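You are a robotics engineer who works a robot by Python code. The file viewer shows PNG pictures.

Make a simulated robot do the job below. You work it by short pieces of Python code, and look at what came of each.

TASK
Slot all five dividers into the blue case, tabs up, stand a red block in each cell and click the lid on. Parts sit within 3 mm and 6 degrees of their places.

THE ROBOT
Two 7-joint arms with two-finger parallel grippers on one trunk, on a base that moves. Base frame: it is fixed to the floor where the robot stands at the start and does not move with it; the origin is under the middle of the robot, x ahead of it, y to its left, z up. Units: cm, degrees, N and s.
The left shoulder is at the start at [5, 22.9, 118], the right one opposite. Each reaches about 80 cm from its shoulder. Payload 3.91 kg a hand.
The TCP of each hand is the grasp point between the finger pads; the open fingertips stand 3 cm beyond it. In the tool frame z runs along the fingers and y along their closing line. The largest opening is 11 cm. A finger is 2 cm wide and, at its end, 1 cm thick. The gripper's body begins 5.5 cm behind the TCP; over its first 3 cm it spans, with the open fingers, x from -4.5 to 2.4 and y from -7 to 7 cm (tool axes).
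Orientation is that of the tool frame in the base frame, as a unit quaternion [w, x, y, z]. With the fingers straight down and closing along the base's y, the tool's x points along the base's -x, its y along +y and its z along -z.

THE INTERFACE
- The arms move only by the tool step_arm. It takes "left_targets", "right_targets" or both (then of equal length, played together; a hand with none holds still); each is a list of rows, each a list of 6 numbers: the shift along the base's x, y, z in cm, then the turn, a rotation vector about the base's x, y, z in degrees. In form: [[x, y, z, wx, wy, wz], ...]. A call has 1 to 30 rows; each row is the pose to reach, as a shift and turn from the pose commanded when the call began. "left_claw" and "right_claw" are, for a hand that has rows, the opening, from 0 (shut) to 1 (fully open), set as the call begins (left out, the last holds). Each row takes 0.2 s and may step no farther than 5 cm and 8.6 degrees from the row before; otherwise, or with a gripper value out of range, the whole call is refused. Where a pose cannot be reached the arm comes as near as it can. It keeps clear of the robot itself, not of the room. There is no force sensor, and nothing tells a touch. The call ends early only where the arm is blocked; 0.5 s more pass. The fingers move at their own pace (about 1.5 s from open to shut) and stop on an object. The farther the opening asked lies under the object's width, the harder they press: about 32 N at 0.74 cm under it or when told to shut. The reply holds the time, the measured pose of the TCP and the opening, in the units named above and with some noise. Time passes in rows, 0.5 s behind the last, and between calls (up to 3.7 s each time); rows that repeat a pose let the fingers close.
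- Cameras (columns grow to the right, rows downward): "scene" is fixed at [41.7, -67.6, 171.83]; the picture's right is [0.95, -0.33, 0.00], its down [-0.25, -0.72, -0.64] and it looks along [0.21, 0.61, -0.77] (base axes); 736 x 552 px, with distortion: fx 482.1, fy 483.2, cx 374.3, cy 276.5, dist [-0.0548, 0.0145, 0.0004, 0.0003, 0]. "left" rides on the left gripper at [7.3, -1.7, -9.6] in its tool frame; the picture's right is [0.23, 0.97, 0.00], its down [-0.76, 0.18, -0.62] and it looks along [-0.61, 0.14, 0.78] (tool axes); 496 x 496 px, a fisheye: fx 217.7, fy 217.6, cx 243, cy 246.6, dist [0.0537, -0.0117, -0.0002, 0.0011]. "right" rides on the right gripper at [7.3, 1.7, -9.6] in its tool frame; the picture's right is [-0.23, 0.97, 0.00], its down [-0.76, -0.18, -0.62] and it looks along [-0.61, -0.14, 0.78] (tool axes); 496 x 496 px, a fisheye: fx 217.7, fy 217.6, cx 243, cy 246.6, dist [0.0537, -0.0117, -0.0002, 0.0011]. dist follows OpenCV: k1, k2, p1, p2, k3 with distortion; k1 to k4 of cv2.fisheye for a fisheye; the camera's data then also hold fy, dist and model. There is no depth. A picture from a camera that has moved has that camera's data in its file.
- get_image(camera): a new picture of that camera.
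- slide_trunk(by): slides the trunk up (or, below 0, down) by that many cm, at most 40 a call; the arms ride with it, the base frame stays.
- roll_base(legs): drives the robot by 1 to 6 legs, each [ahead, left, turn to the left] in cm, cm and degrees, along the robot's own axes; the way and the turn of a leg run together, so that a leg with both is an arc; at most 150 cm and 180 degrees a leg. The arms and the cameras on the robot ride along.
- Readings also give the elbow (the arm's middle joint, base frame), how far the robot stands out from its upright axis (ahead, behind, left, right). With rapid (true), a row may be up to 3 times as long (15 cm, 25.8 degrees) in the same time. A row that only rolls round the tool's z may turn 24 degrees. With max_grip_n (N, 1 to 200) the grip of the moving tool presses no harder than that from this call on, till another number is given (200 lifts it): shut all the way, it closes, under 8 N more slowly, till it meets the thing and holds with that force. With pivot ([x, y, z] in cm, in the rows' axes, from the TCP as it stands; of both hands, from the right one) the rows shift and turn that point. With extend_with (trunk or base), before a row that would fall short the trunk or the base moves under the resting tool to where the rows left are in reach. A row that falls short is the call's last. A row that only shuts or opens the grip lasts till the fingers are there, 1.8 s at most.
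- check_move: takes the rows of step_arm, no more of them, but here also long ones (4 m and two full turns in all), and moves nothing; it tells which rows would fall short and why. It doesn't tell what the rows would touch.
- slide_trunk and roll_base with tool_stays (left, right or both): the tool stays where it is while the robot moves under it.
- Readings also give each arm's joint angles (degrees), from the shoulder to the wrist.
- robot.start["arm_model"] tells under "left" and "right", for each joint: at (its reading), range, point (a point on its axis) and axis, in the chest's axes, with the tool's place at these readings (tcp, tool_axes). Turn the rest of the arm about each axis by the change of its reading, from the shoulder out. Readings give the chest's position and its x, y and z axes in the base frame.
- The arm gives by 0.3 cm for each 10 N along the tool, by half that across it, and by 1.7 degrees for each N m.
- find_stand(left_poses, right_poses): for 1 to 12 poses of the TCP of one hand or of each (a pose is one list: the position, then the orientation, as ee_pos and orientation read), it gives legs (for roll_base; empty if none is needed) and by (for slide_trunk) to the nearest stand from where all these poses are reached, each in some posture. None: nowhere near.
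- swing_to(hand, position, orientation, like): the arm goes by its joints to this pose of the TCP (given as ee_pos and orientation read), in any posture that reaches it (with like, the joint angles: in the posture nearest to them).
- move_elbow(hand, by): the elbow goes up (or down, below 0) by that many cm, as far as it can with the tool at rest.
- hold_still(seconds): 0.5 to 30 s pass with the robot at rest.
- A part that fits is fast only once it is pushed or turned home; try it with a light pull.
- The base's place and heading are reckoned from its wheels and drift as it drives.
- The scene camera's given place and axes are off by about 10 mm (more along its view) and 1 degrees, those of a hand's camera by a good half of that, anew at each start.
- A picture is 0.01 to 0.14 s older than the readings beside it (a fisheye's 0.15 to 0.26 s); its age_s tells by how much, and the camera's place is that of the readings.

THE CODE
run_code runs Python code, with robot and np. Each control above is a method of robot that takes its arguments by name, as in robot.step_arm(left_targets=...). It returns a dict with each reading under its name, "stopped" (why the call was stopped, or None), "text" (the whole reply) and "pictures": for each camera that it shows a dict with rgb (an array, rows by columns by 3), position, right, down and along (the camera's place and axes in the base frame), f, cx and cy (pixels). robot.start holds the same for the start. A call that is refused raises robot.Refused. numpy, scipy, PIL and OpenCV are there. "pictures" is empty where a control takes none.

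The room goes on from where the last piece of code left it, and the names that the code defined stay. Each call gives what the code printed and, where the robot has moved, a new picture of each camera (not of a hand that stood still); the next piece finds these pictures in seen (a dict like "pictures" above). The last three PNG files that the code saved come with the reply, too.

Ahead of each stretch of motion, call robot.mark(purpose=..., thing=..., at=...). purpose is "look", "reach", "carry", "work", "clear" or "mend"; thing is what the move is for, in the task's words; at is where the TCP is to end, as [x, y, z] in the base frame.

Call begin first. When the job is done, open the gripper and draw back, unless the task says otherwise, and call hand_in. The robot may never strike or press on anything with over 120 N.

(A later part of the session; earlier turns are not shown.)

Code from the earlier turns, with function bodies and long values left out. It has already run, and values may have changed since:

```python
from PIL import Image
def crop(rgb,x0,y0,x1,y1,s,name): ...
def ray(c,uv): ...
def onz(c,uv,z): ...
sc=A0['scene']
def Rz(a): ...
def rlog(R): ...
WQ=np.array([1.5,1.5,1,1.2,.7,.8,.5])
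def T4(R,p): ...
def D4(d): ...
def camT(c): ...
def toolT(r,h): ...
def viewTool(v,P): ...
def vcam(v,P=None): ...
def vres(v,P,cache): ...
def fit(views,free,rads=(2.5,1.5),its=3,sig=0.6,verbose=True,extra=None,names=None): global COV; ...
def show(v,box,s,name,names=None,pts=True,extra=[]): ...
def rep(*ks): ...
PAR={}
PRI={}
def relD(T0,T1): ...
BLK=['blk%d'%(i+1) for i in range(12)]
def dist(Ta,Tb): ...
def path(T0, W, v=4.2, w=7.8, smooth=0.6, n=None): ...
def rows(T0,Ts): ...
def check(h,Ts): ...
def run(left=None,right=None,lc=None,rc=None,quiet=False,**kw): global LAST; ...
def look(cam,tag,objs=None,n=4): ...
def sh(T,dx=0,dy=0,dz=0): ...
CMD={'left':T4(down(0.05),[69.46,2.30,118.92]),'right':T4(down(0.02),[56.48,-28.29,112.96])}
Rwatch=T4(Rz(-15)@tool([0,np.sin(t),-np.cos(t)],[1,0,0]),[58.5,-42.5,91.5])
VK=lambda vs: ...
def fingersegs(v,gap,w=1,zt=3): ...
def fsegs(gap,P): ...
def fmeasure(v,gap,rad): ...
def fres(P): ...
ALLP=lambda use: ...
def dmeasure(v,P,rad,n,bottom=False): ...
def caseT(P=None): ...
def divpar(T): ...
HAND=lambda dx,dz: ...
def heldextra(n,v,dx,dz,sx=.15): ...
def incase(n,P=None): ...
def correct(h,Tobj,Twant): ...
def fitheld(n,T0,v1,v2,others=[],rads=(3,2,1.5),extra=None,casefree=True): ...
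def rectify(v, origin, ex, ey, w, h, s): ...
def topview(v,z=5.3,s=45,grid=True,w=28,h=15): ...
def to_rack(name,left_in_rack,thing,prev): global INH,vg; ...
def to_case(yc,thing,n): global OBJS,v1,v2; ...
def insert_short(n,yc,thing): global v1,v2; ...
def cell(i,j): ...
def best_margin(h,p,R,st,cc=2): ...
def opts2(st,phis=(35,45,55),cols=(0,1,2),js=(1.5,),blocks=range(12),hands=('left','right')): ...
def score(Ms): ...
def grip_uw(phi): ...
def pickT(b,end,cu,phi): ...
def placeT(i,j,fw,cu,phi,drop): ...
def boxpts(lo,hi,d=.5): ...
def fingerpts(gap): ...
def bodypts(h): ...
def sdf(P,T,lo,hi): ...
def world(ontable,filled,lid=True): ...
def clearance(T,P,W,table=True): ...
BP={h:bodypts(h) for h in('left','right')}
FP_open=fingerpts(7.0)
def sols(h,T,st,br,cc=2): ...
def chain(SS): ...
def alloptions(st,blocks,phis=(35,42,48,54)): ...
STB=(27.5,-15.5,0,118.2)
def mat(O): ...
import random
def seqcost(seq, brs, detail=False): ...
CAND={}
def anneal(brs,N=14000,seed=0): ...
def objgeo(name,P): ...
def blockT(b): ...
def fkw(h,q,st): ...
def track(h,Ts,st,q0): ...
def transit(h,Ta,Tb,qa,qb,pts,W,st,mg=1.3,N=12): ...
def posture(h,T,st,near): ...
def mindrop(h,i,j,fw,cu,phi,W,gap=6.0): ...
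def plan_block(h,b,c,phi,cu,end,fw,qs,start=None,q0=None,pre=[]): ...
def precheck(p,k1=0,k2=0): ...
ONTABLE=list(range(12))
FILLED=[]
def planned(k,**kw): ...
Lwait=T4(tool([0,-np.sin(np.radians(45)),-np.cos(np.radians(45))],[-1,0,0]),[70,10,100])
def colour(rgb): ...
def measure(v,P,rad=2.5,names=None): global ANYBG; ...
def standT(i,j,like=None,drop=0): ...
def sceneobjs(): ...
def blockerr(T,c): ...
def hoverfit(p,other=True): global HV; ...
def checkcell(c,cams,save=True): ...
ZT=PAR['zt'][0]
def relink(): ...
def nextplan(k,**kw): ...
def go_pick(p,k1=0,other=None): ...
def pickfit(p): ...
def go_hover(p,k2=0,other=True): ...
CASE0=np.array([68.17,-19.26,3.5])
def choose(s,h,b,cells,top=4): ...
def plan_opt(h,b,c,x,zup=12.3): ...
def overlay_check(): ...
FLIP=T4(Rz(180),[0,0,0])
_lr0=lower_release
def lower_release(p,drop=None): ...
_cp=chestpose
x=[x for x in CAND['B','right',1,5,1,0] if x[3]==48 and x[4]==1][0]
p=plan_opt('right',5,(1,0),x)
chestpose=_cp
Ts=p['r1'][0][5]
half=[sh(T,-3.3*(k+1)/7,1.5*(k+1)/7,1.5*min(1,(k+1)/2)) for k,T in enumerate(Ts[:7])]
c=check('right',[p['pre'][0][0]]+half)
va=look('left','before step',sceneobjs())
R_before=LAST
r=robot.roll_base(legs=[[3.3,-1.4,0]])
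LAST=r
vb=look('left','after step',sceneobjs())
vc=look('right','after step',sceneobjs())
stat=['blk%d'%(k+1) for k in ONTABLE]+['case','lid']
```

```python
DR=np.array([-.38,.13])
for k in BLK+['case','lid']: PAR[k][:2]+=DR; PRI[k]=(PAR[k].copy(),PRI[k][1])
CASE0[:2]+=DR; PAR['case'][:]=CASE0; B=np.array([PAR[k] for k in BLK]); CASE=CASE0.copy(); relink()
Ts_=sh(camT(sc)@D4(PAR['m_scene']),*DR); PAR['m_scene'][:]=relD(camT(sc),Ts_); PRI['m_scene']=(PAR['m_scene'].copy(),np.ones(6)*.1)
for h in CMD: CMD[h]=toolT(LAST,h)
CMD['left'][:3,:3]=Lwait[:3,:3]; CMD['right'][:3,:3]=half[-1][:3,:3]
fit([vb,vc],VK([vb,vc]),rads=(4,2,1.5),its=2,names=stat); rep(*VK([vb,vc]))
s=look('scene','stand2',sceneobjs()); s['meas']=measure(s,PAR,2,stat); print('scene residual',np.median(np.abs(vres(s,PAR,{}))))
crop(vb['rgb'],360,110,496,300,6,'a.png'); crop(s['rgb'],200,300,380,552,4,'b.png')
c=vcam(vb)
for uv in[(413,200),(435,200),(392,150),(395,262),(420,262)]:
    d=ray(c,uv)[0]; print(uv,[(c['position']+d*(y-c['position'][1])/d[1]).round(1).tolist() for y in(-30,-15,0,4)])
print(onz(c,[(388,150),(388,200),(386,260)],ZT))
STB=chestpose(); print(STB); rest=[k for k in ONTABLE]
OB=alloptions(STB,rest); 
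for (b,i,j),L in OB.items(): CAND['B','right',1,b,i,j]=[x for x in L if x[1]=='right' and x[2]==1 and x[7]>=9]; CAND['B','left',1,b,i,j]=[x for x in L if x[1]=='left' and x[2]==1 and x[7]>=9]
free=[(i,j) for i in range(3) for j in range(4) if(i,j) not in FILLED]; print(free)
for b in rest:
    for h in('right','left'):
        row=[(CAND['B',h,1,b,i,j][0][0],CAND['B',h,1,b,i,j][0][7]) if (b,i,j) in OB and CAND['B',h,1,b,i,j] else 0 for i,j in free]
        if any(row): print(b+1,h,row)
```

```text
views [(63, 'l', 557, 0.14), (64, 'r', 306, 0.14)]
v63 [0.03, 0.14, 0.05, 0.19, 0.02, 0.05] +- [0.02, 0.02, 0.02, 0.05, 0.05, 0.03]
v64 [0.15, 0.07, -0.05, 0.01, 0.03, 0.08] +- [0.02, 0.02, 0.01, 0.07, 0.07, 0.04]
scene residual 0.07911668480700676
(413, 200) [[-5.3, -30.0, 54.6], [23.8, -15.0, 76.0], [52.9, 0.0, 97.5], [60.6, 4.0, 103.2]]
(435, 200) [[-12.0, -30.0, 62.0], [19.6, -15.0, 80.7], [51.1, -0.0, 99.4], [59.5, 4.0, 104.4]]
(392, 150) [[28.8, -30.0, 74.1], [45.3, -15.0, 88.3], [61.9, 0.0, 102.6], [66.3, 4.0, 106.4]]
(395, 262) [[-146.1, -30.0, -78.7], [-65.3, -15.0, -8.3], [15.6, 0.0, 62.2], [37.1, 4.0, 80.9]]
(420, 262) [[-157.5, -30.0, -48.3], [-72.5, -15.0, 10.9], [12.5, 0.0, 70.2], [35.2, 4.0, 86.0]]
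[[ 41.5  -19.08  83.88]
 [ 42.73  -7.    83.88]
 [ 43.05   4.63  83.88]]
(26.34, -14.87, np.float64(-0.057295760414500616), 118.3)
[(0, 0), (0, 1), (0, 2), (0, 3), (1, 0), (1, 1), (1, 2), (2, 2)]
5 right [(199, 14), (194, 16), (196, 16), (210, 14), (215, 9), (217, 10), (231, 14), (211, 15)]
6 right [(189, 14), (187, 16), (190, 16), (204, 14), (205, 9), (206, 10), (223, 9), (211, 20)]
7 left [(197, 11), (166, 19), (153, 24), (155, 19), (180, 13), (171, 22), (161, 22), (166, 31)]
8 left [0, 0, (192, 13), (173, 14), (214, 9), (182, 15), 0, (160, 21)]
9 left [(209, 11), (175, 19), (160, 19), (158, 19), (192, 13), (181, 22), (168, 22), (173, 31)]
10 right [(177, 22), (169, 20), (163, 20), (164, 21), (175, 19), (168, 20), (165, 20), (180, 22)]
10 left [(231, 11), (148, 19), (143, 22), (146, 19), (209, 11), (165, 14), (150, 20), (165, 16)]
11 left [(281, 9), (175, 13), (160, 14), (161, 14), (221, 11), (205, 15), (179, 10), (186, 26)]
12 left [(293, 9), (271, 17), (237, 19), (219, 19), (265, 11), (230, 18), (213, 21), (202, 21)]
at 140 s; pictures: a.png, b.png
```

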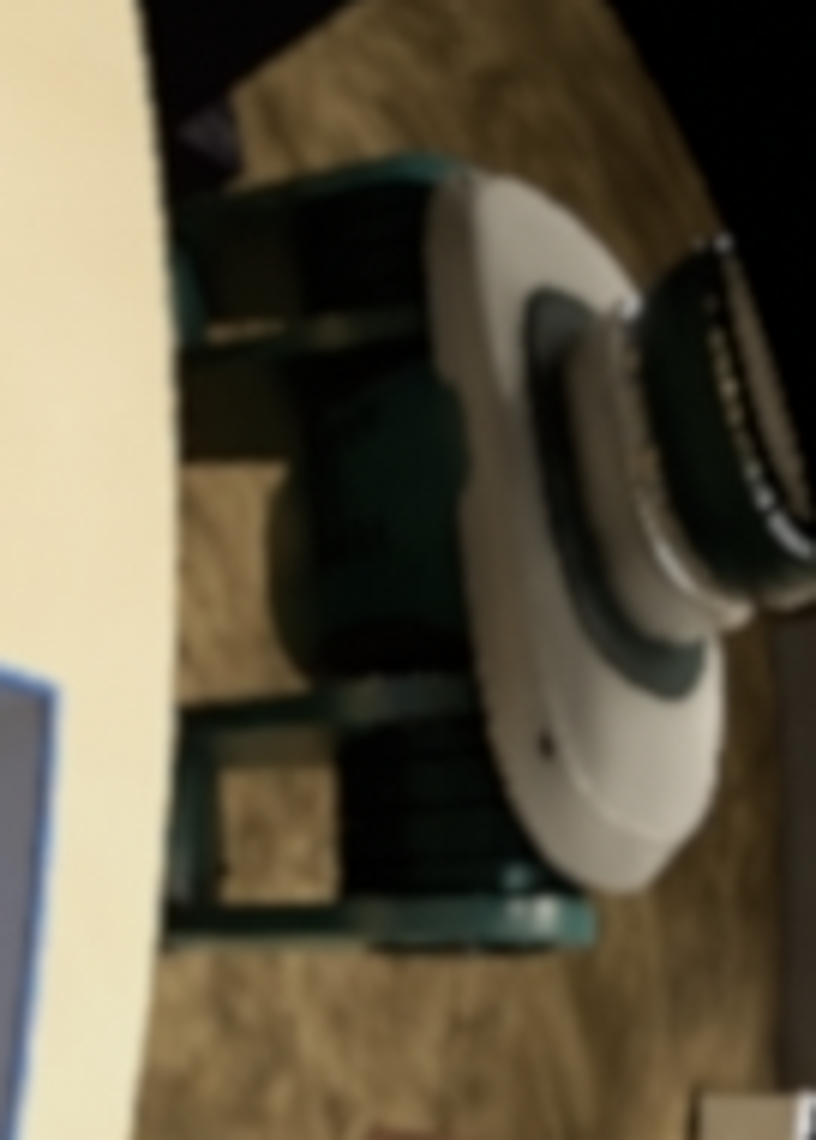

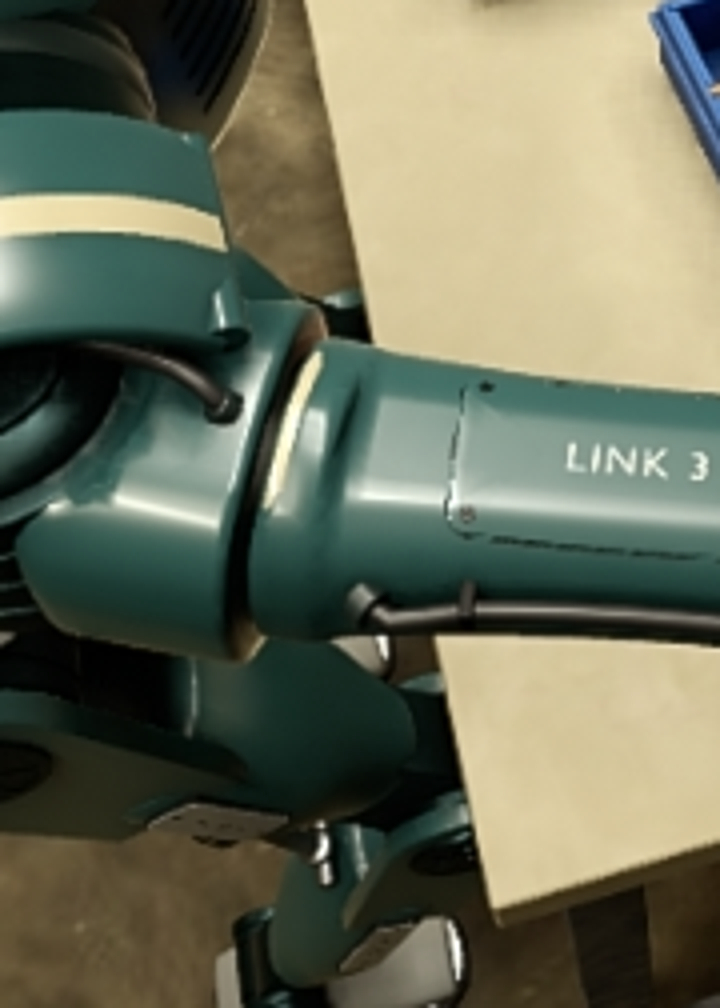

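```python
L=choose('B','right',5,[(0,0)],6)
for t,c,x in L[:3]:
    p=plan_block('right',5,c,x[3],x[4],x[5],x[6],x[8])
    if precheck(p): break
```

```text
237 (0, 0) 189 (42, 1, 0, 0, 14) [78, 30, -112, 27, -24, 71, -102] [106, 19, -126, 76, -34, 102, 40]
247 (0, 0) 201 (35, 1, 0, 0, 9) [82, 30, -117, 33, -29, 66, -96] [107, 13, -135, 70, -25, 106, 34]
308 (0, 0) 225 (42, 0, 0, 0, 14) [79, 29, -117, 27, -19, 70, 77] [104, 20, -121, 76, -37, 104, -137]
330 (0, 0) 247 (35, 0, 0, 0, 9) [82, 30, -117, 33, -29, 66, 84] [107, 13, -135, 70, -25, 106, -146]
block 6 (0, 0) pick clear (np.float64(5.304014464416582), 'table') (np.float64(7.205139113554667), 'blk5') drop 0.15
  reach [(111, 'slerp', 25, 56, np.float64(0.0)), (112, 'joint', 23, 59, np.float64(0.0)), (113, 'half', 23, 59, np.float64(0.0)), (118, 'jrot', 23, 59, np.float64(0.0))]
  carry [(208, 'joint', 12, 126, np.float64(4.2)), (209, 'half', 12, 126, np.float64(4.2)), (212, 'jrot', 12, 126, np.float64(4.2)), (247, 'slerp', 10, 113, np.float64(4.2))]
  check 22 every row is in reach
at 140 s; pictures: scene
```

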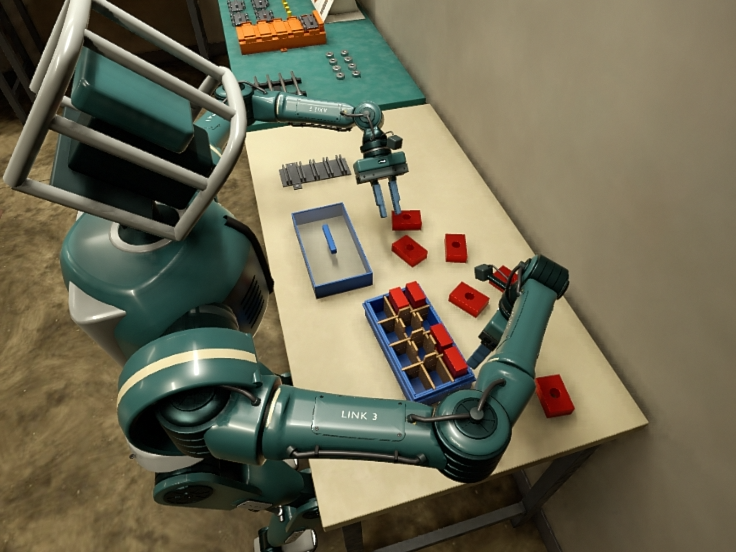

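```python
go_pick(p)
vs=overlay_check()
Image.fromarray(np.vstack([topview(vs[0],7.9,40),topview(vs[1],7.9,40)])).save('c.png')
```

```text
right t 143.4 pos [ 88.26 -43.2   87.03] err [-0.05 -0.02  0.04] [-0.01  0.04  0.12] gap 6.95 q [69, 30, -76, 27, -57, 76, -96] chest 118.3
views [(66, 'r', 302, 0.14)]
  block vs planned grip [-0.22 -0.39 -0.07] [-0.11  0.1   0.05] tool-cmd [-0.35  0.28  0.06]
at 143 s; pictures: scene, right, a.png, c.png
```

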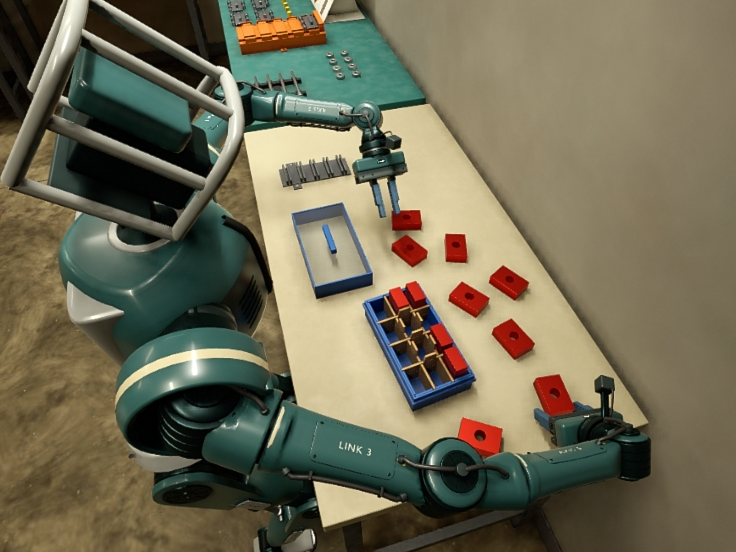

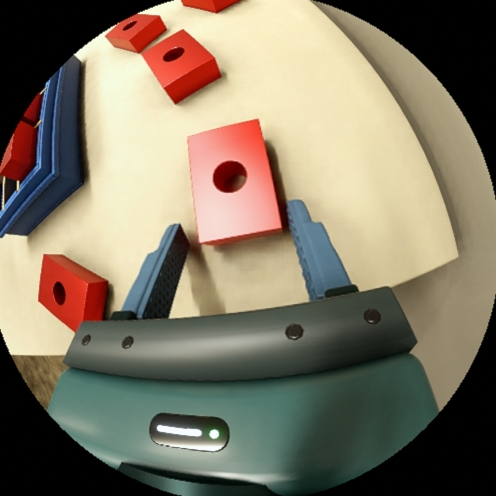

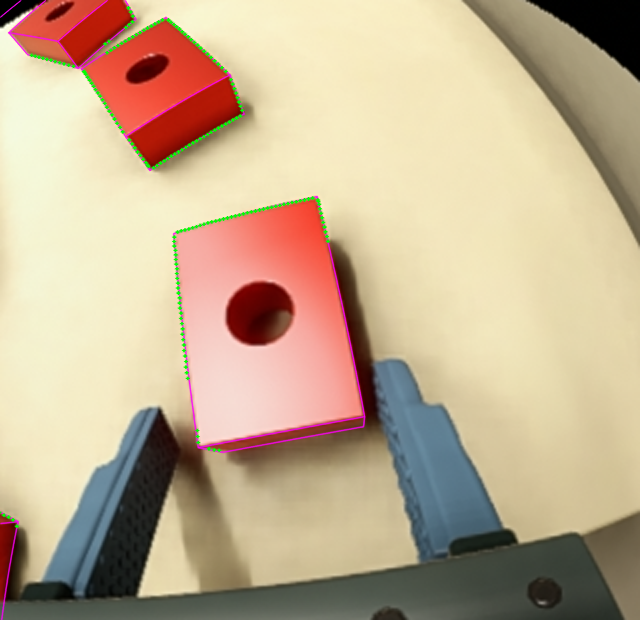

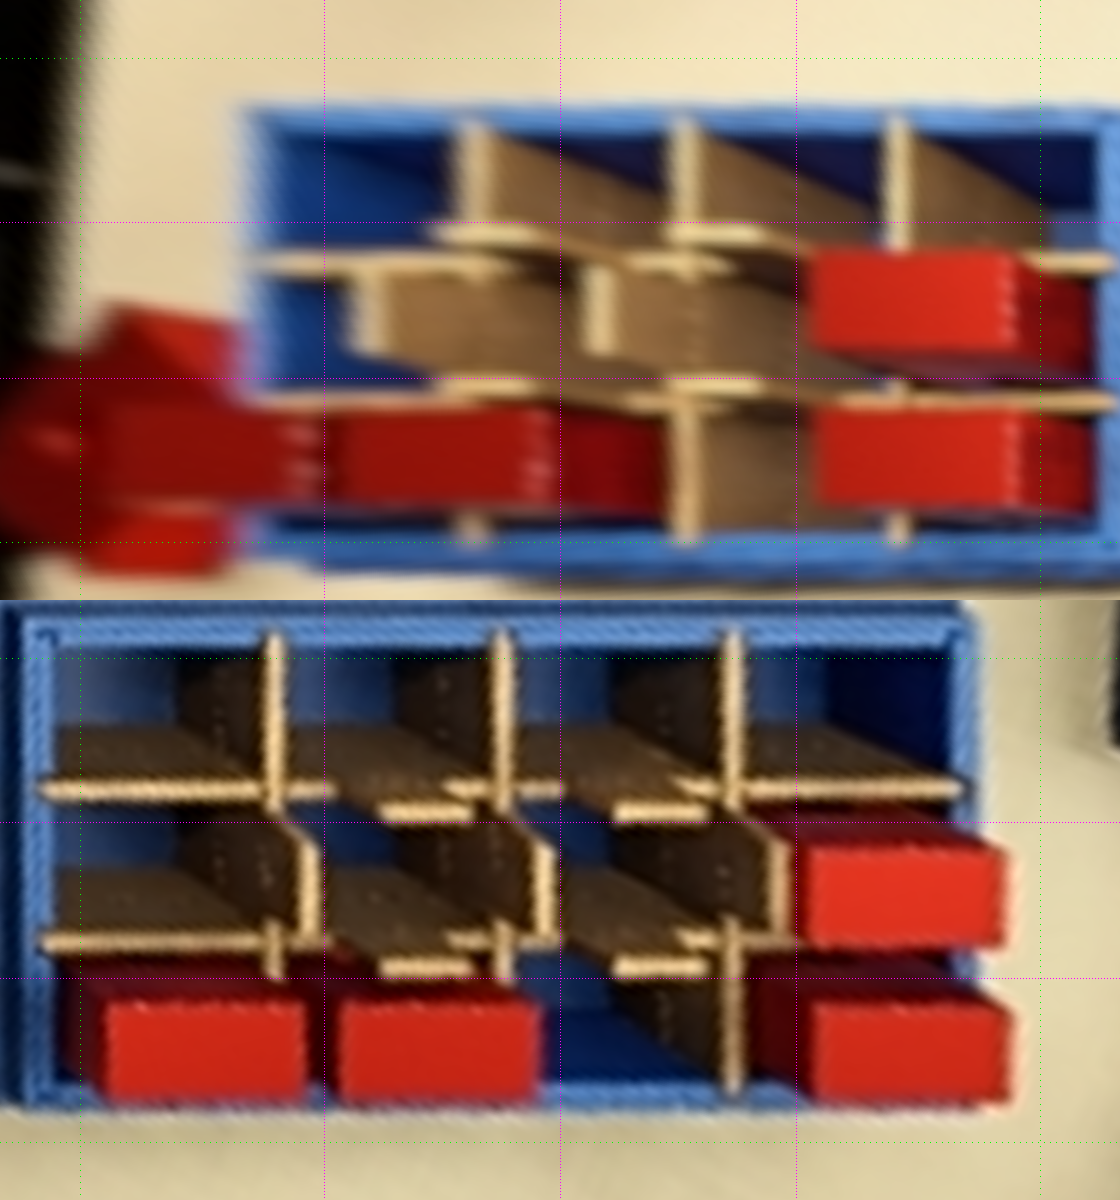

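```python
go_hover(p); show(HV[1],(190,0,350,170),5,'c.png')
```

```text
right t 144.4 pos [ 88.67 -43.39  87.05] err [0.   0.07 0.12] [-0.09 -0.03  0.09] gap 4.94 q [70, 27, -76, 21, -57, 78, -98] chest 118.3
right t 149.1 pos [ 66.38 -27.93 100.44] err [0.04 0.16 0.04] [-0.27  0.04  0.13] gap 4.94 q [97, 23, -111, 76, -44, 108, 47] chest 118.59
views [(69, 'r', 269, 0.16), (70, 'l', 550, 0.2)]
  in hand [ 0.08  0.06 -0.1 ] [-0.24  0.73  0.14] case [ 67.8  -19.18   3.39] tool-cmd [-0.06  0.24 -0.  ]
  bottom,top,yaw [-0.18  0.32  7.42] [-0.09  0.33 14.92] 0.41325008247212713
at 149 s; pictures: scene, right, b.png, c.png
```

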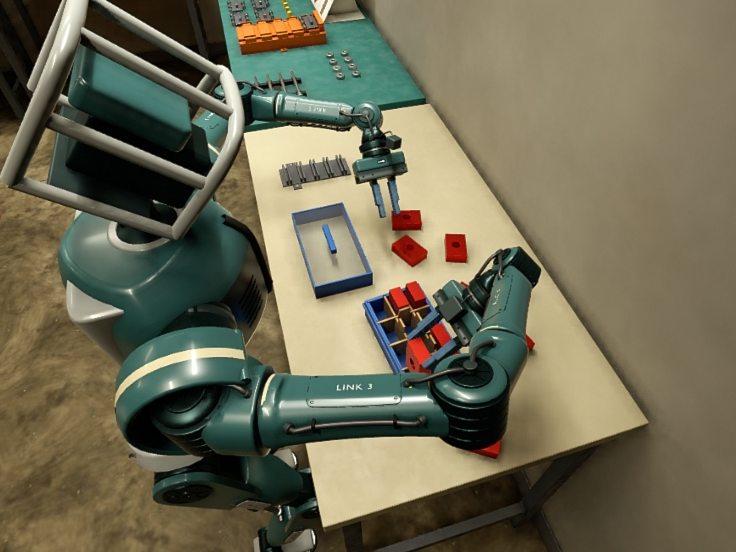

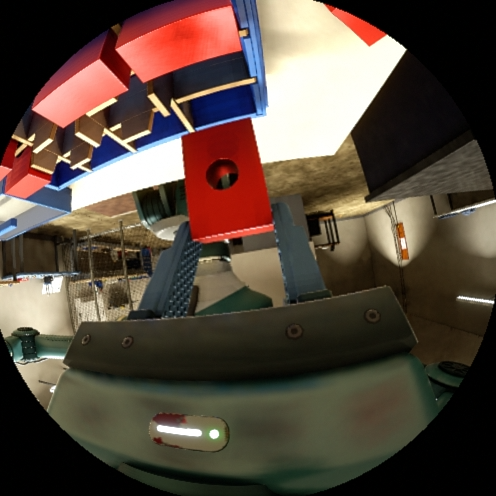

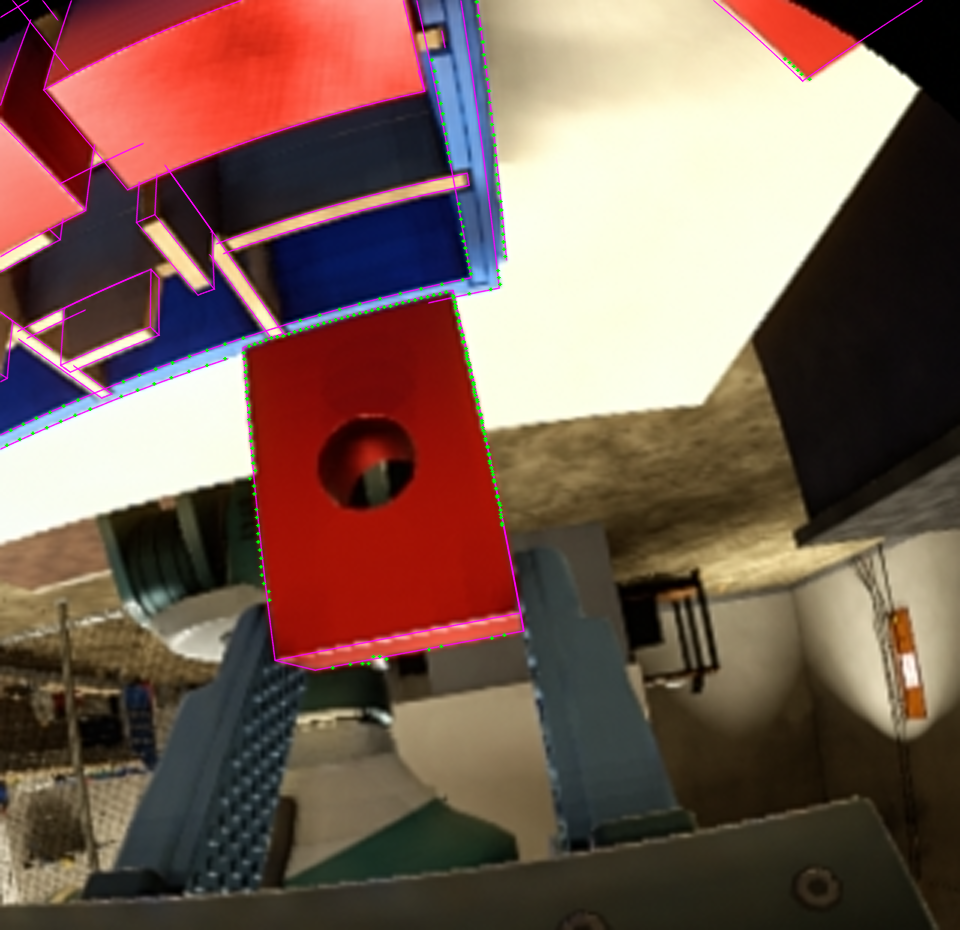

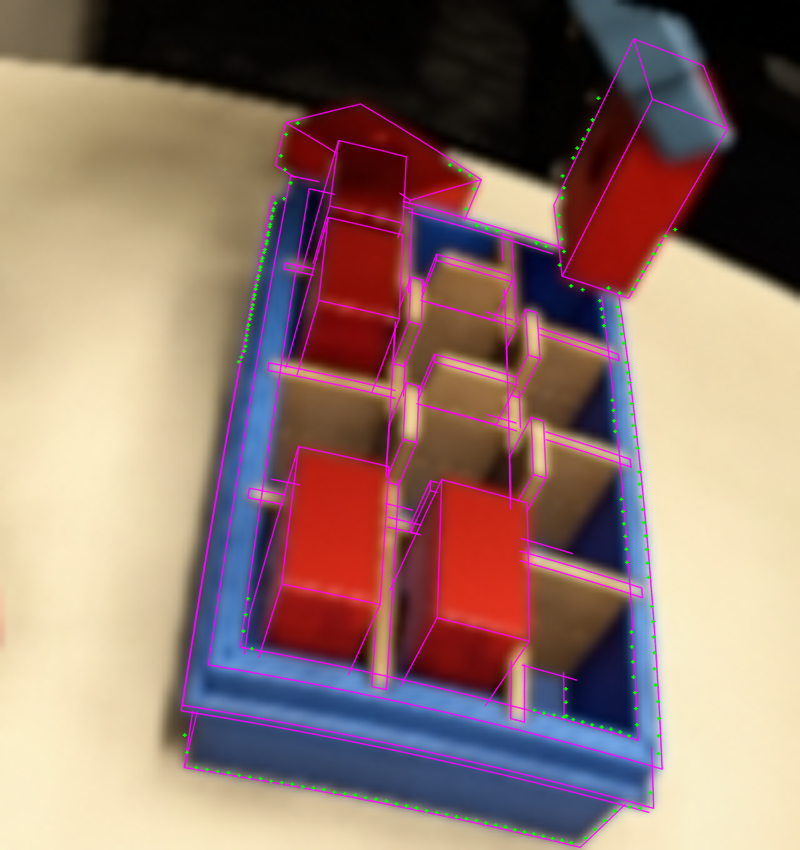

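```python
lower_release(p)
L=choose('B','right',4,[(0,1)],6)
for t,c,x in L[:3]:
    p=plan_opt('right',4,c,x)
    if precheck(p): break
```

```text
offset 0.36 0.8
  drop 0.15
right t 151.3 pos [ 66.5  -28.47  93.2 ] err [ 0.07 -0.04  0.05] [ 0.07 -0.04 -0.16] gap 4.94 q [89, 22, -113, 72, -50, 102, 43] chest 118.59
right t 151.9 pos [ 66.53 -28.32  93.13] err [ 0.1   0.11 -0.02] [ 0.12 -0.14 -0.05] gap 5.96 q [89, 22, -113, 72, -50, 102, 43] chest 118.59
225 (0, 1) 194 (42, 0, 0, 0, 16) [84, 30, -126, 40, -35, 96, 35] [103, 12, -120, 72, -33, 102, -134]
245 (0, 1) 217 (35, 0, 0, 0, 10) [87, 36, -121, 53, -45, 87, 42] [101, 8, -125, 66, -27, 107, -138]
277 (0, 1) 198 (42, 1, 0, 0, 16) [84, 30, -126, 40, -35, 96, -145] [105, 11, -125, 72, -30, 101, 43]
286 (0, 1) 210 (35, 1, 0, 0, 10) [87, 36, -121, 53, -45, 87, -138] [106, 5, -134, 66, -20, 105, 37]
321 (0, 1) 237 (48, 1, 0, 0, 9) [80, 22, -136, 24, -23, 106, -152] [106, 14, -120, 78, -36, 97, 47]
block 5 (0, 1) pick clear (np.float64(3.8233246547984265), 'table') (np.float64(7.260958306247193), 'case') drop 1.9
  reach [(112, 'slerp', 12, 40, np.float64(2.1)), (114, 'half', 11, 40, np.float64(2.1)), (116, 'jrot', 11, 40, np.float64(2.1)), (117, 'joint', 11, 40, np.float64(2.8))]
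  carry [(234, 'joint', 9, 210, np.float64(2.8)), (240, 'half', 9, 210, np.float64(4.2)), (244, 'jrot', 9, 210, np.float64(4.2)), (939, 'slerp', 4, 152, np.float64(5.6))]
  check 23 right hand would fall short: row 21, 22, 23 (row 21: joint 3, 7 at its end (1 is at the shoulder); short by 0.3 cm and 37.0 degrees; another posture of the arm reaches the last pose; with extend_with the robot looks for a place from which the rows are in reach)
block 5 (0, 1) pick clear (np.float64(5.6846241502821755), 'table') (np.float64(7.261213254428806), 'case') drop 1.9
  reach [(101, 'slerp', 12, 41, np.float64(2.1)), (105, 'joint', 12, 41, np.float64(2.8)), (105, 'jrot', 12, 41, np.float64(2.1)), (107, 'half', 12, 41, np.float64(2.8))]
  carry [(254, 'joint', 6, 211, np.float64(2.8)), (258, 'half', 6, 211, np.float64(3.5)), (260, 'jrot', 6, 211, np.float64(3.5)), (1104, 'slerp', 7, 152, np.float64(5.6))]
  check 23 right hand would fall short: row 21, 22, 23 (row 21: joint 3, 7 at its end (1 is at the shoulder); short by 0.3 cm and 36.0 degrees; another posture of the arm reaches the last pose; with extend_with the robot looks for a place from which the rows are in reach)
block 5 (0, 1) pick clear (np.float64(5.304014464416582), 'table') (np.float64(7.260958306247193), 'case') drop 1.9
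  reach [(210, 'joint', 11, 155, np.float64(0.0)), (210, 'half', 11, 155, np.float64(0.0)), (210, 'jrot', 12, 155, np.float64(0.0)), (220, 'slerp', 13, 152, np.float64(0.0))]
  carry [(234, 'joint', 14, 155, np.float64(4.9)), (235, 'jrot', 14, 155, np.float64(3.5)), (236, 'half', 14, 155, np.float64(4.9)), (255, 'slerp', 14, 152, np.float64(5.6))]
  check 23 every row is in reach
at 152 s; pictures: scene, right
```

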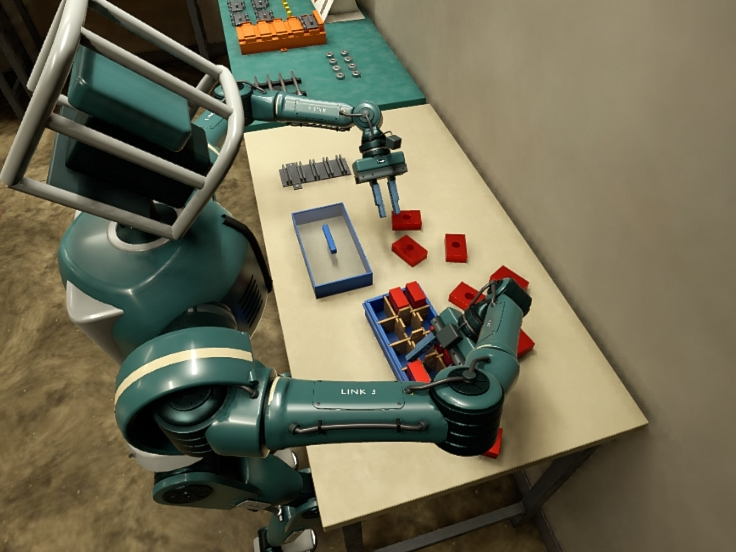

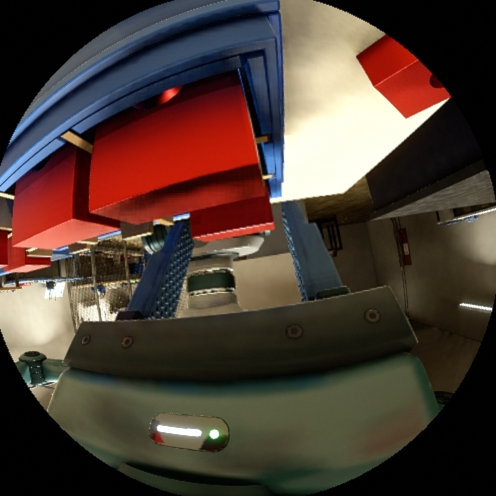

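```python
def go_pick(p,k1=0,other=None):
    h=p['h']; robot.mark(purpose='reach',thing='red block',at=p['Tp'][:3,3].round(1).tolist())
    W=p['pre']+p['r1'][k1][5]+[(p['Tp'],1.1)]; pp=path(CMD[h],W); kw={h:pp,('lc' if h=='left' else 'rc'):7.3/11}
    if other is not None: oh='left' if h=='right' else 'right'; kw[oh]=other
    run(**kw); return pickfit(p)
go_pick(p)
vs=overlay_check()
Image.fromarray(np.vstack([topview(vs[0],7.9,40),topview(vs[1],7.9,40)])).save('c.png')
```

```text
right t 157.6 pos [ 75.38 -43.85  87.15] err [-0.08  0.15  0.16] [-0.34 -0.06 -0.23] gap 7.36 q [72, 34, -87, 41, -66, 105, -136] chest 118.16
views [(71, 'r', 204, 0.16)]
  block vs planned grip [-0.48  0.   -0.46] [-0.17 -0.    0.08] tool-cmd [-0.39  0.29  0.46]
at 158 s; pictures: scene, right, a.png, c.png
```

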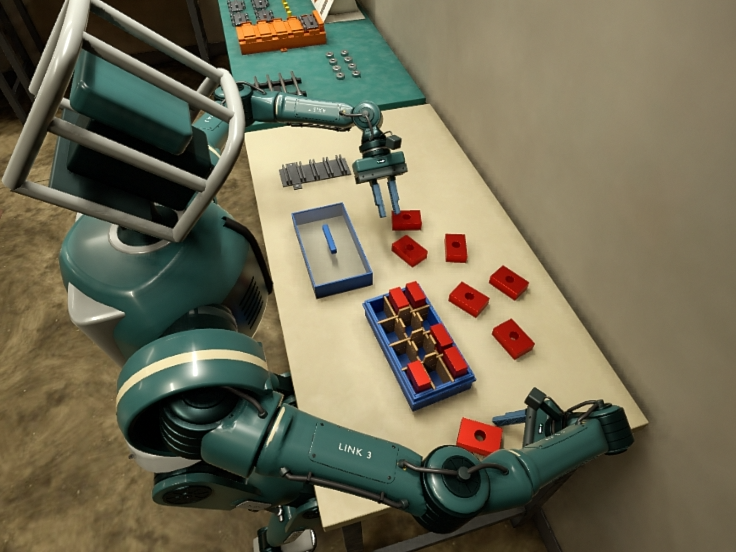

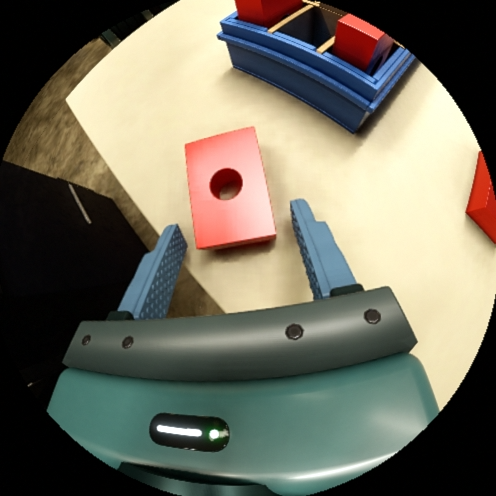

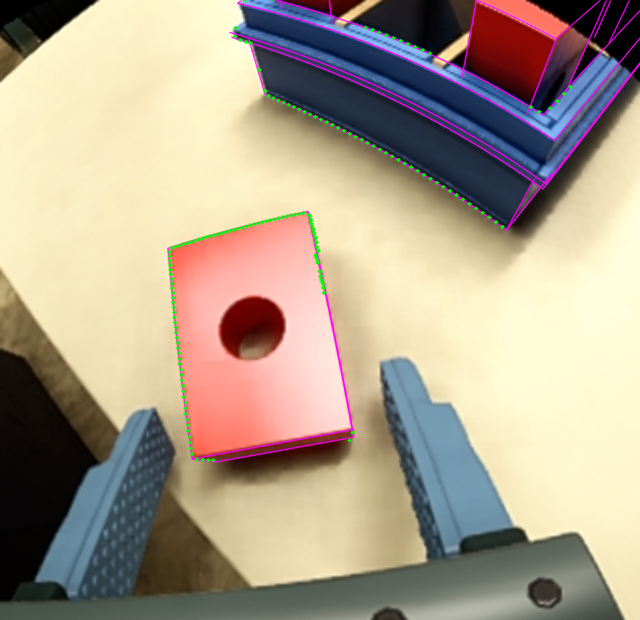

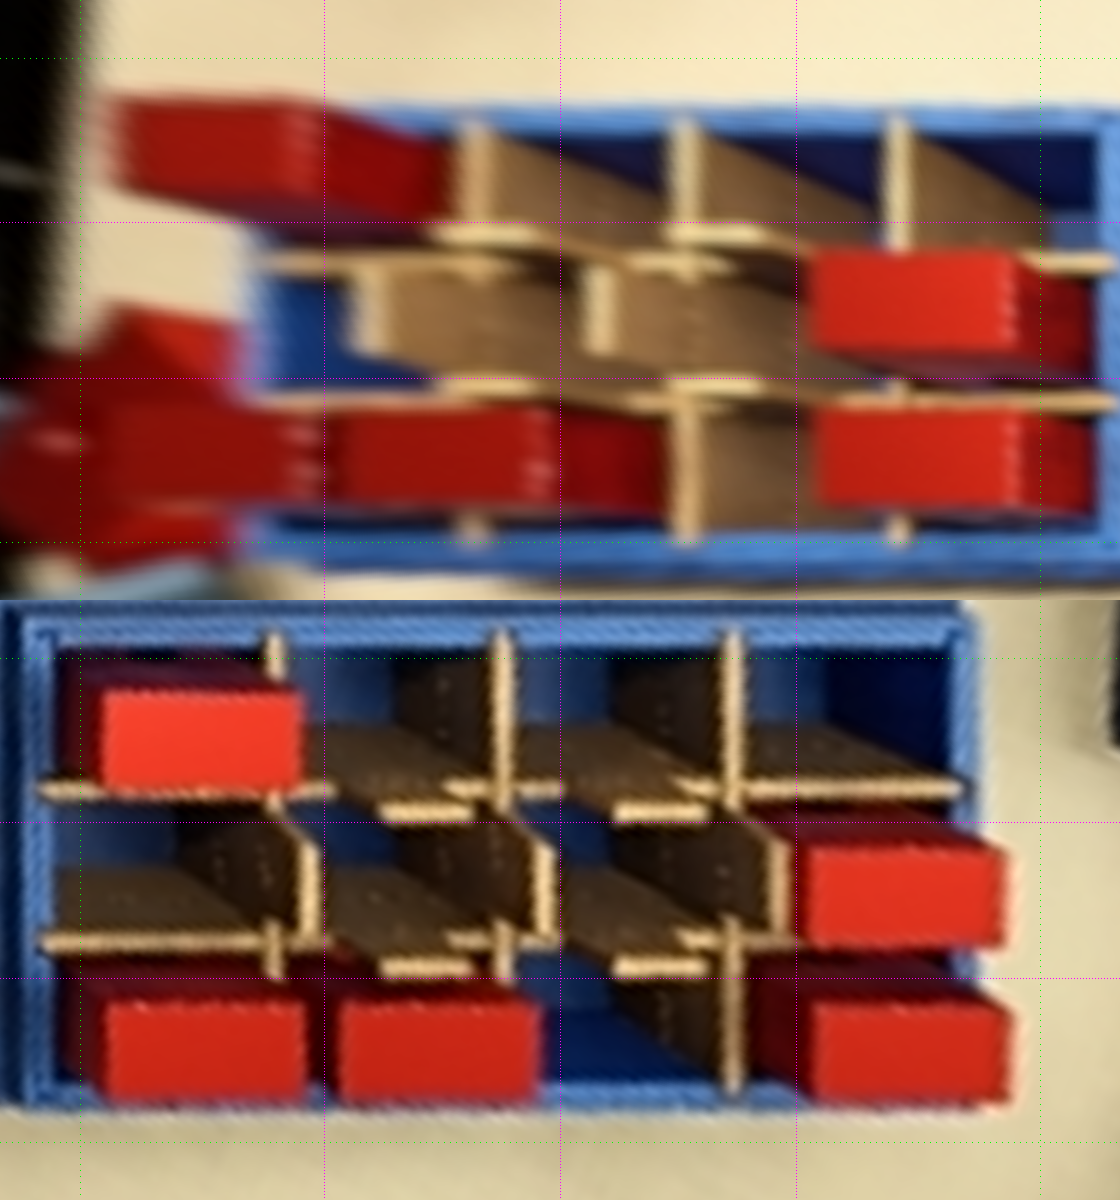

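```python
def go_hover(p,k2=0,other=True):
    h=p['h']; ck='lc' if h=='left' else 'rc'; e=(p['Tp'][:3,3]-p['Tact'][:3,3])*.85
    assert np.abs(e).max()<.7,e
    if np.abs(e).max()>.3: run(**{h:[sh(CMD[h],*e)]},quiet=True); r=run(**{h:[CMD[h]],ck:0})
    elif np.abs(e).max()>.18: r=run(**{h:[sh(CMD[h],*e),sh(CMD[h],*e)],ck:0})
    else: r=run(**{h:[CMD[h]],ck:0})
    if r[h+'_finger_gap']>5.2: r=run(**{h:[CMD[h]]})
    assert 4.6<r[h+'_finger_gap']<5.2
    robot.mark(purpose='carry',thing='red block',at=sh(p['hov'],dz=p['drop']-7.5)[:3,3].round(1).tolist()); ONTABLE.remove(p['b'])
    run(**{h:path(CMD[h],[(sh(CMD[h],dz=3.2),1.6)]+p['r2'][k2][5]+[(p['hov'],1.2)])})
    hoverfit(p,other); show(HV[0],(100,20,420,330),3,'b.png')
go_hover(p); show(HV[1],(190,0,350,170),5,'c.png')
```

```text
right t 159.3 pos [ 75.89 -44.22  86.86] err [0.1  0.02 0.26] [0.08 0.14 0.04] gap 4.96 q [72, 32, -88, 37, -66, 106, -139] chest 118.18
right t 164.7 pos [ 66.07 -22.07 100.55] err [0.09 0.13 0.15] [ 0.1  -0.05  0.1 ] gap 4.96 q [98, 14, -113, 72, -39, 104, 49] chest 118.46
views [(74, 'r', 208, 0.15), (75, 'l', 527, 0.21)]
  in hand [ 0.03 -0.    0.04] [-0.19  0.77 -0.38] case [ 67.82 -19.16   3.37] tool-cmd [-0.07  0.2   0.16]
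  bottom,top,yaw [-0.09  0.21  7.63] [ 0.    0.24 15.13] 0.4423150160944042
at 165 s; pictures: scene, right, b.png, c.png
```

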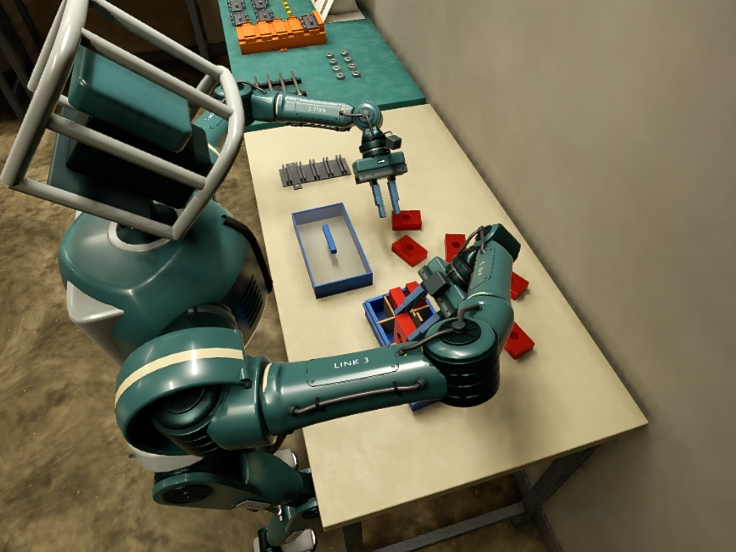

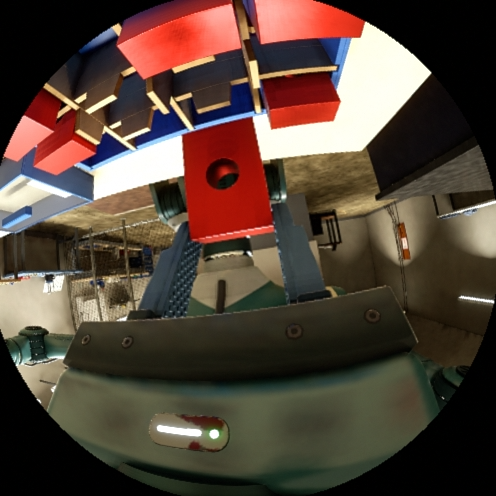

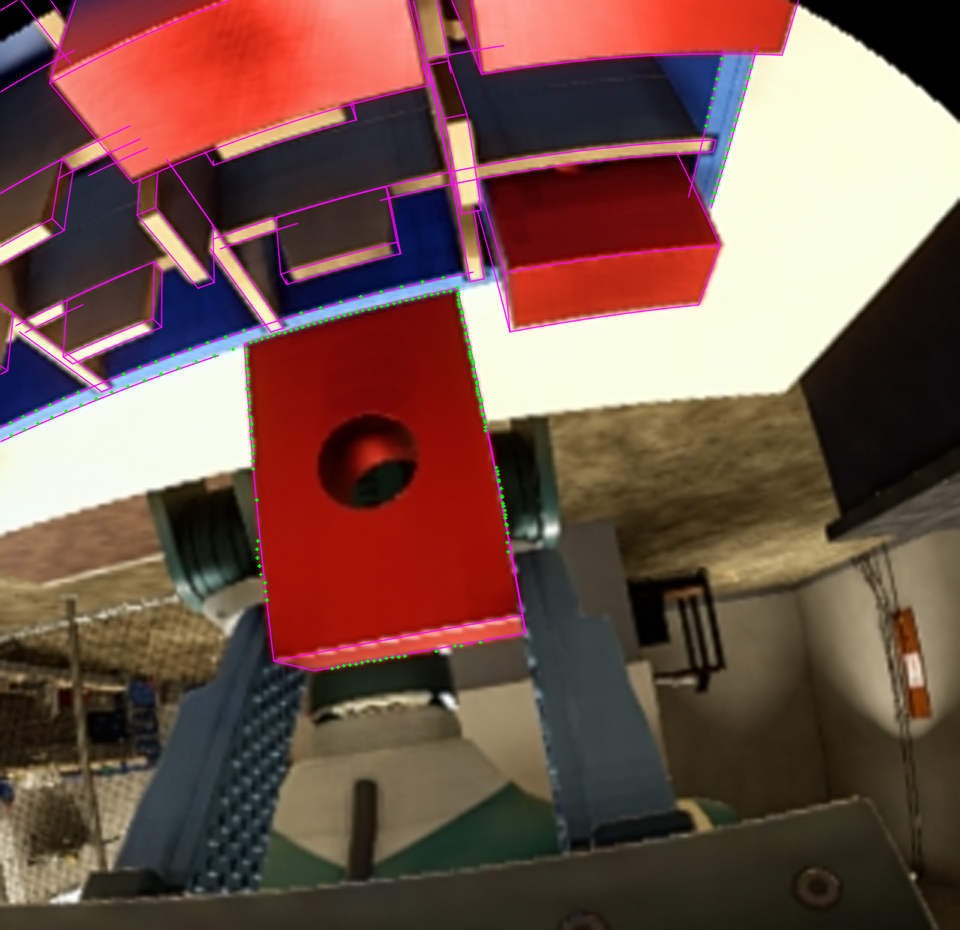

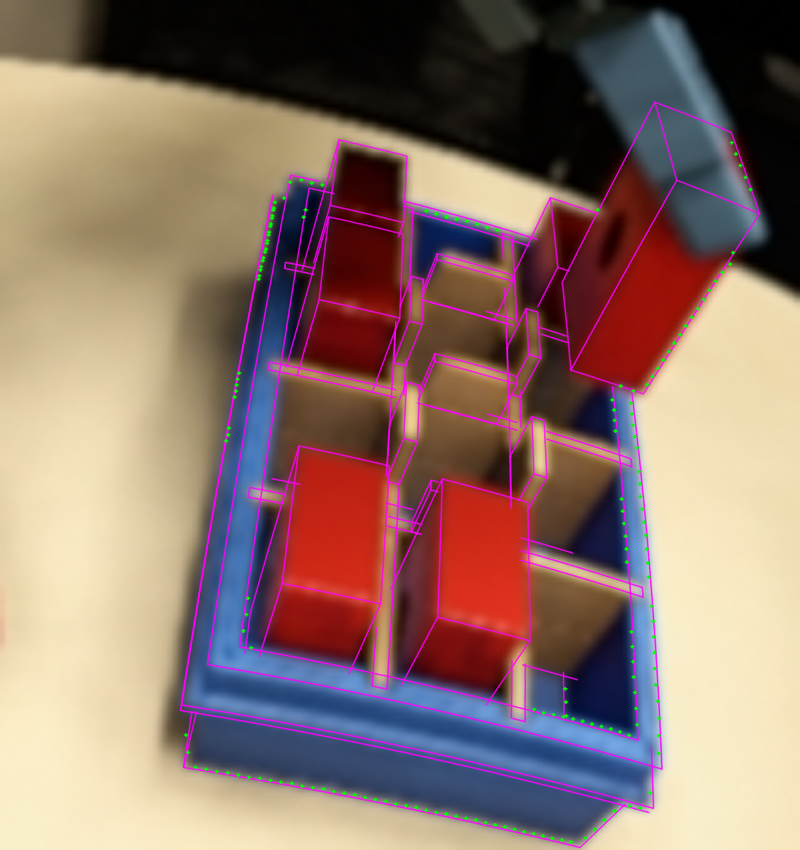

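```python
lower_release(p)
import itertools
def order_left(N=6000,seed=0):
    rnd=random.Random(seed); bs=list(ONTABLE); cs=[(i,j) for i in range(3) for j in range(4) if(i,j) not in FILLED]; q0=np.array(LAST['left_joint angles'])
    def cost(bs,cs):
        prev=[(0,q0,[])]; f=set(FILLED); tot=0
        for b,c in zip(bs,cs):
            L=CAND.get(('B','left',1,b,*c)); tot+=(12 if c[0]!=1 else 5)*(((c[0],c[1]-1) in f) or((c[0],c[1]+1) in f)); f.add(c)
            if not L: tot+=700; continue
            new=[]
            for x in L[:7]:
                d=[p[0]+np.linalg.norm((p[1]-x[8][1])*WQ)*.8 for p in prev]; a=int(np.argmin(d)); new.append((d[a]+x[0]+200/x[7],x[8][2],prev[a][2]+[(b,c,x)]))
            prev=new
        p=min(prev,key=lambda p:p[0]); return tot+p[0],p[2]
    cur=cost(bs,cs); best=cur
    for it in range(N if len(bs)>1 else 0):
        b2,c2=list(bs),list(cs); a,b=rnd.sample(range(len(bs)),2); u=rnd.random()
        if u<.66: b2[a],b2[b]=b2[b],b2[a]
        if u>.33: c2[a],c2[b]=c2[b],c2[a]
        c=cost(b2,c2)
        if c[0]<cur[0] or rnd.random()<np.exp((cur[0]-c[0])/(60*(1-it/N)**2+1)): bs,cs,cur=b2,c2,c; best=min(best,cur,key=lambda x:x[0])
    print(round(best[0]))
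    for b,c,x in best[1]: print('  ',b+1,c,x[0],x[3:8],x[8][0].round().astype(int).tolist(),x[8][2].round().astype(int).tolist())
    return best[1]
LP=order_left()
up=sh(CMD['right'],dz=2.5); Rpark=T4(Rwatch[:3,:3],[59,-48,98]); st=chestpose(); q0=np.array(LAST['right_joint angles'])
qb=posture('right',Rpark,st,np.array([57,90,-92,112,-22,42,-108.])); print(qb)
rp=transit('right',up,Rpark,q0,qb,np.vstack([FP_open[::3],BP['right'][::2]]),world(ONTABLE,FILLED),st,1.5); print([(round(x[0]),)+x[1:5] for x in rp]); print(check('right',[up]+rp[0][5]))
```

```text
offset 0.27 0.88
  drop 1.9
right t 166.7 pos [ 66.11 -22.46  94.74] err [0.14 0.   0.06] [0.11 0.15 0.04] gap 4.96 q [92, 13, -115, 70, -44, 100, 46] chest 118.46
right t 167.3 pos [ 66.12 -22.46  94.75] err [0.15 0.   0.07] [0.11 0.   0.04] gap 5.94 q [92, 13, -115, 70, -44, 100, 46] chest 118.47
1514
   12 (2, 2) 202 (35, 1, 1, 1, 21) [84, 71, -112, 106, -122, 32, 35] [102, 6, -112, 119, -138, 95, -57]
   8 (1, 1) 182 (35, 1, 1, 1, 15) [81, 33, -106, 85, -91, 34, -9] [101, -7, -109, 113, -133, 100, -53]
   10 (0, 3) 146 (42, 0, 0, 0, 19) [86, 0, -123, 52, -108, 85, -52] [100, 13, -115, 73, -33, 99, -124]
   9 (1, 2) 171 (48, 1, 1, 0, 17) [78, 18, -111, 41, -26, 39, -76] [100, -1, -118, 55, -32, 100, 52]
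   11 (0, 2) 160 (42, 0, 0, 0, 14) [87, 0, -130, 47, -81, 98, -23] [98, 3, -114, 64, -31, 99, -123]
   7 (1, 0) 180 (54, 1, 1, 1, 13) [58, 8, -60, 45, -81, 52, -67] [85, -10, -89, 95, -130, 103, -76]
[  48.14  100.94  -76.81  112.94  -19.26   53.1  -106.32]
[(368, 'half', 15, 162, np.float64(1.4)), (384, 'joint', 17, 162, np.float64(1.4)), (396, 'slerp', 6, 124, np.float64(0.0)), (438, 'jrot', 12, 162, np.float64(1.4))]
every row is in reach
at 168 s; pictures: scene, right
```

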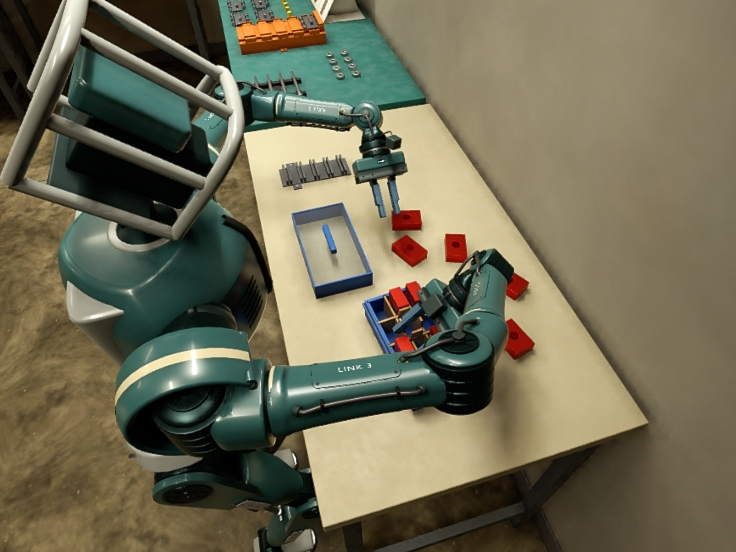

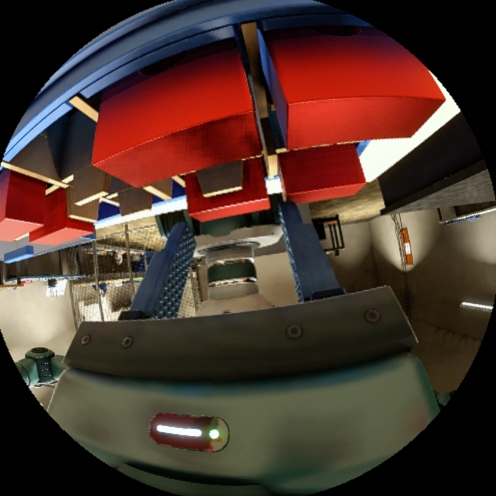

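```python
b,c,x=LP[0]
p=plan_block('left',b,c,x[3],x[4],x[5],x[6],x[8])
t=check('left',p['r1'][0][5]+[p['Tp']]); print(t); assert 'every row' in t
pr_=path(CMD['right'],[(up,1.5)]+rp[0][5]); print(len(pr_))
robot.mark(purpose='reach',thing='red block',at=p['Tp'][:3,3].round(1).tolist())
pl_=path(CMD['left'],p['r1'][0][5]+[(p['Tp'],1.1)],v=3,w=5.5); print(len(pl_))
run(left=pl_,right=pr_,lc=7.3/11,rc=1.0)
pickfit(p); precheck(dict(p,r1=[(0,0,0,0,0,[])]))
def overlay_check():
    vs=[look(h,'check',sceneobjs()) for h in('right','scene')]; stat=['blk%d'%(k+1) for k in ONTABLE]+['case','lid']
    PRI['v%d'%vs[0]['id']]=(np.zeros(6),np.array([.2,.2,.2,.08,.08,.08]))
    fit(vs[:1],VK(vs[:1]),rads=(4,2),its=2,names=stat,verbose=False)
    Image.fromarray(np.vstack([topview(vs[0],7.9,40),topview(vs[1],7.9,40)])).save('c.png'); return vs
vs=overlay_check()
```

```text
block 12 (2, 2) pick clear (np.float64(2.6600659019109436), 'lid') (np.float64(2.6019895486373272), 'blk11') drop 1.9
  reach [(145, 'slerp', 30, 73, np.float64(0.0)), (148, 'jrot', 30, 78, np.float64(0.0)), (148, 'half', 30, 78, np.float64(0.0)), (149, 'joint', 30, 78, np.float64(0.0))]
  carry [(251, 'joint', 12, 167, np.float64(3.5)), (254, 'half', 12, 167, np.float64(4.2)), (264, 'jrot', 10, 167, np.float64(4.9)), (266, 'slerp', 14, 165, np.float64(4.2))]
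every row is in reach
24
18
left t 173.4 pos [75.53 18.54 87.08] err [-0.1  -0.13 -0.04] [-0.25  0.04 -0.26] gap 7.31 q [64, 72, -89, 106, -122, 37, 29] chest 118.41
right t 173.4 pos [ 59.15 -47.95  98.13] err [0.15 0.05 0.13] [-0.07  0.09 -0.12] gap 10.97 q [62, 101, -88, 113, -23, 54, -102] chest 118.41
views [(76, 'l', 469, 0.17)]
  block vs planned grip [-0.26 -0.02  0.11] [-0.44 -0.16  0.29] tool-cmd [-0.25  0.1  -0.13]
  check 16 every row is in reach
at 173 s; pictures: scene, right, left, a.png, c.png
```

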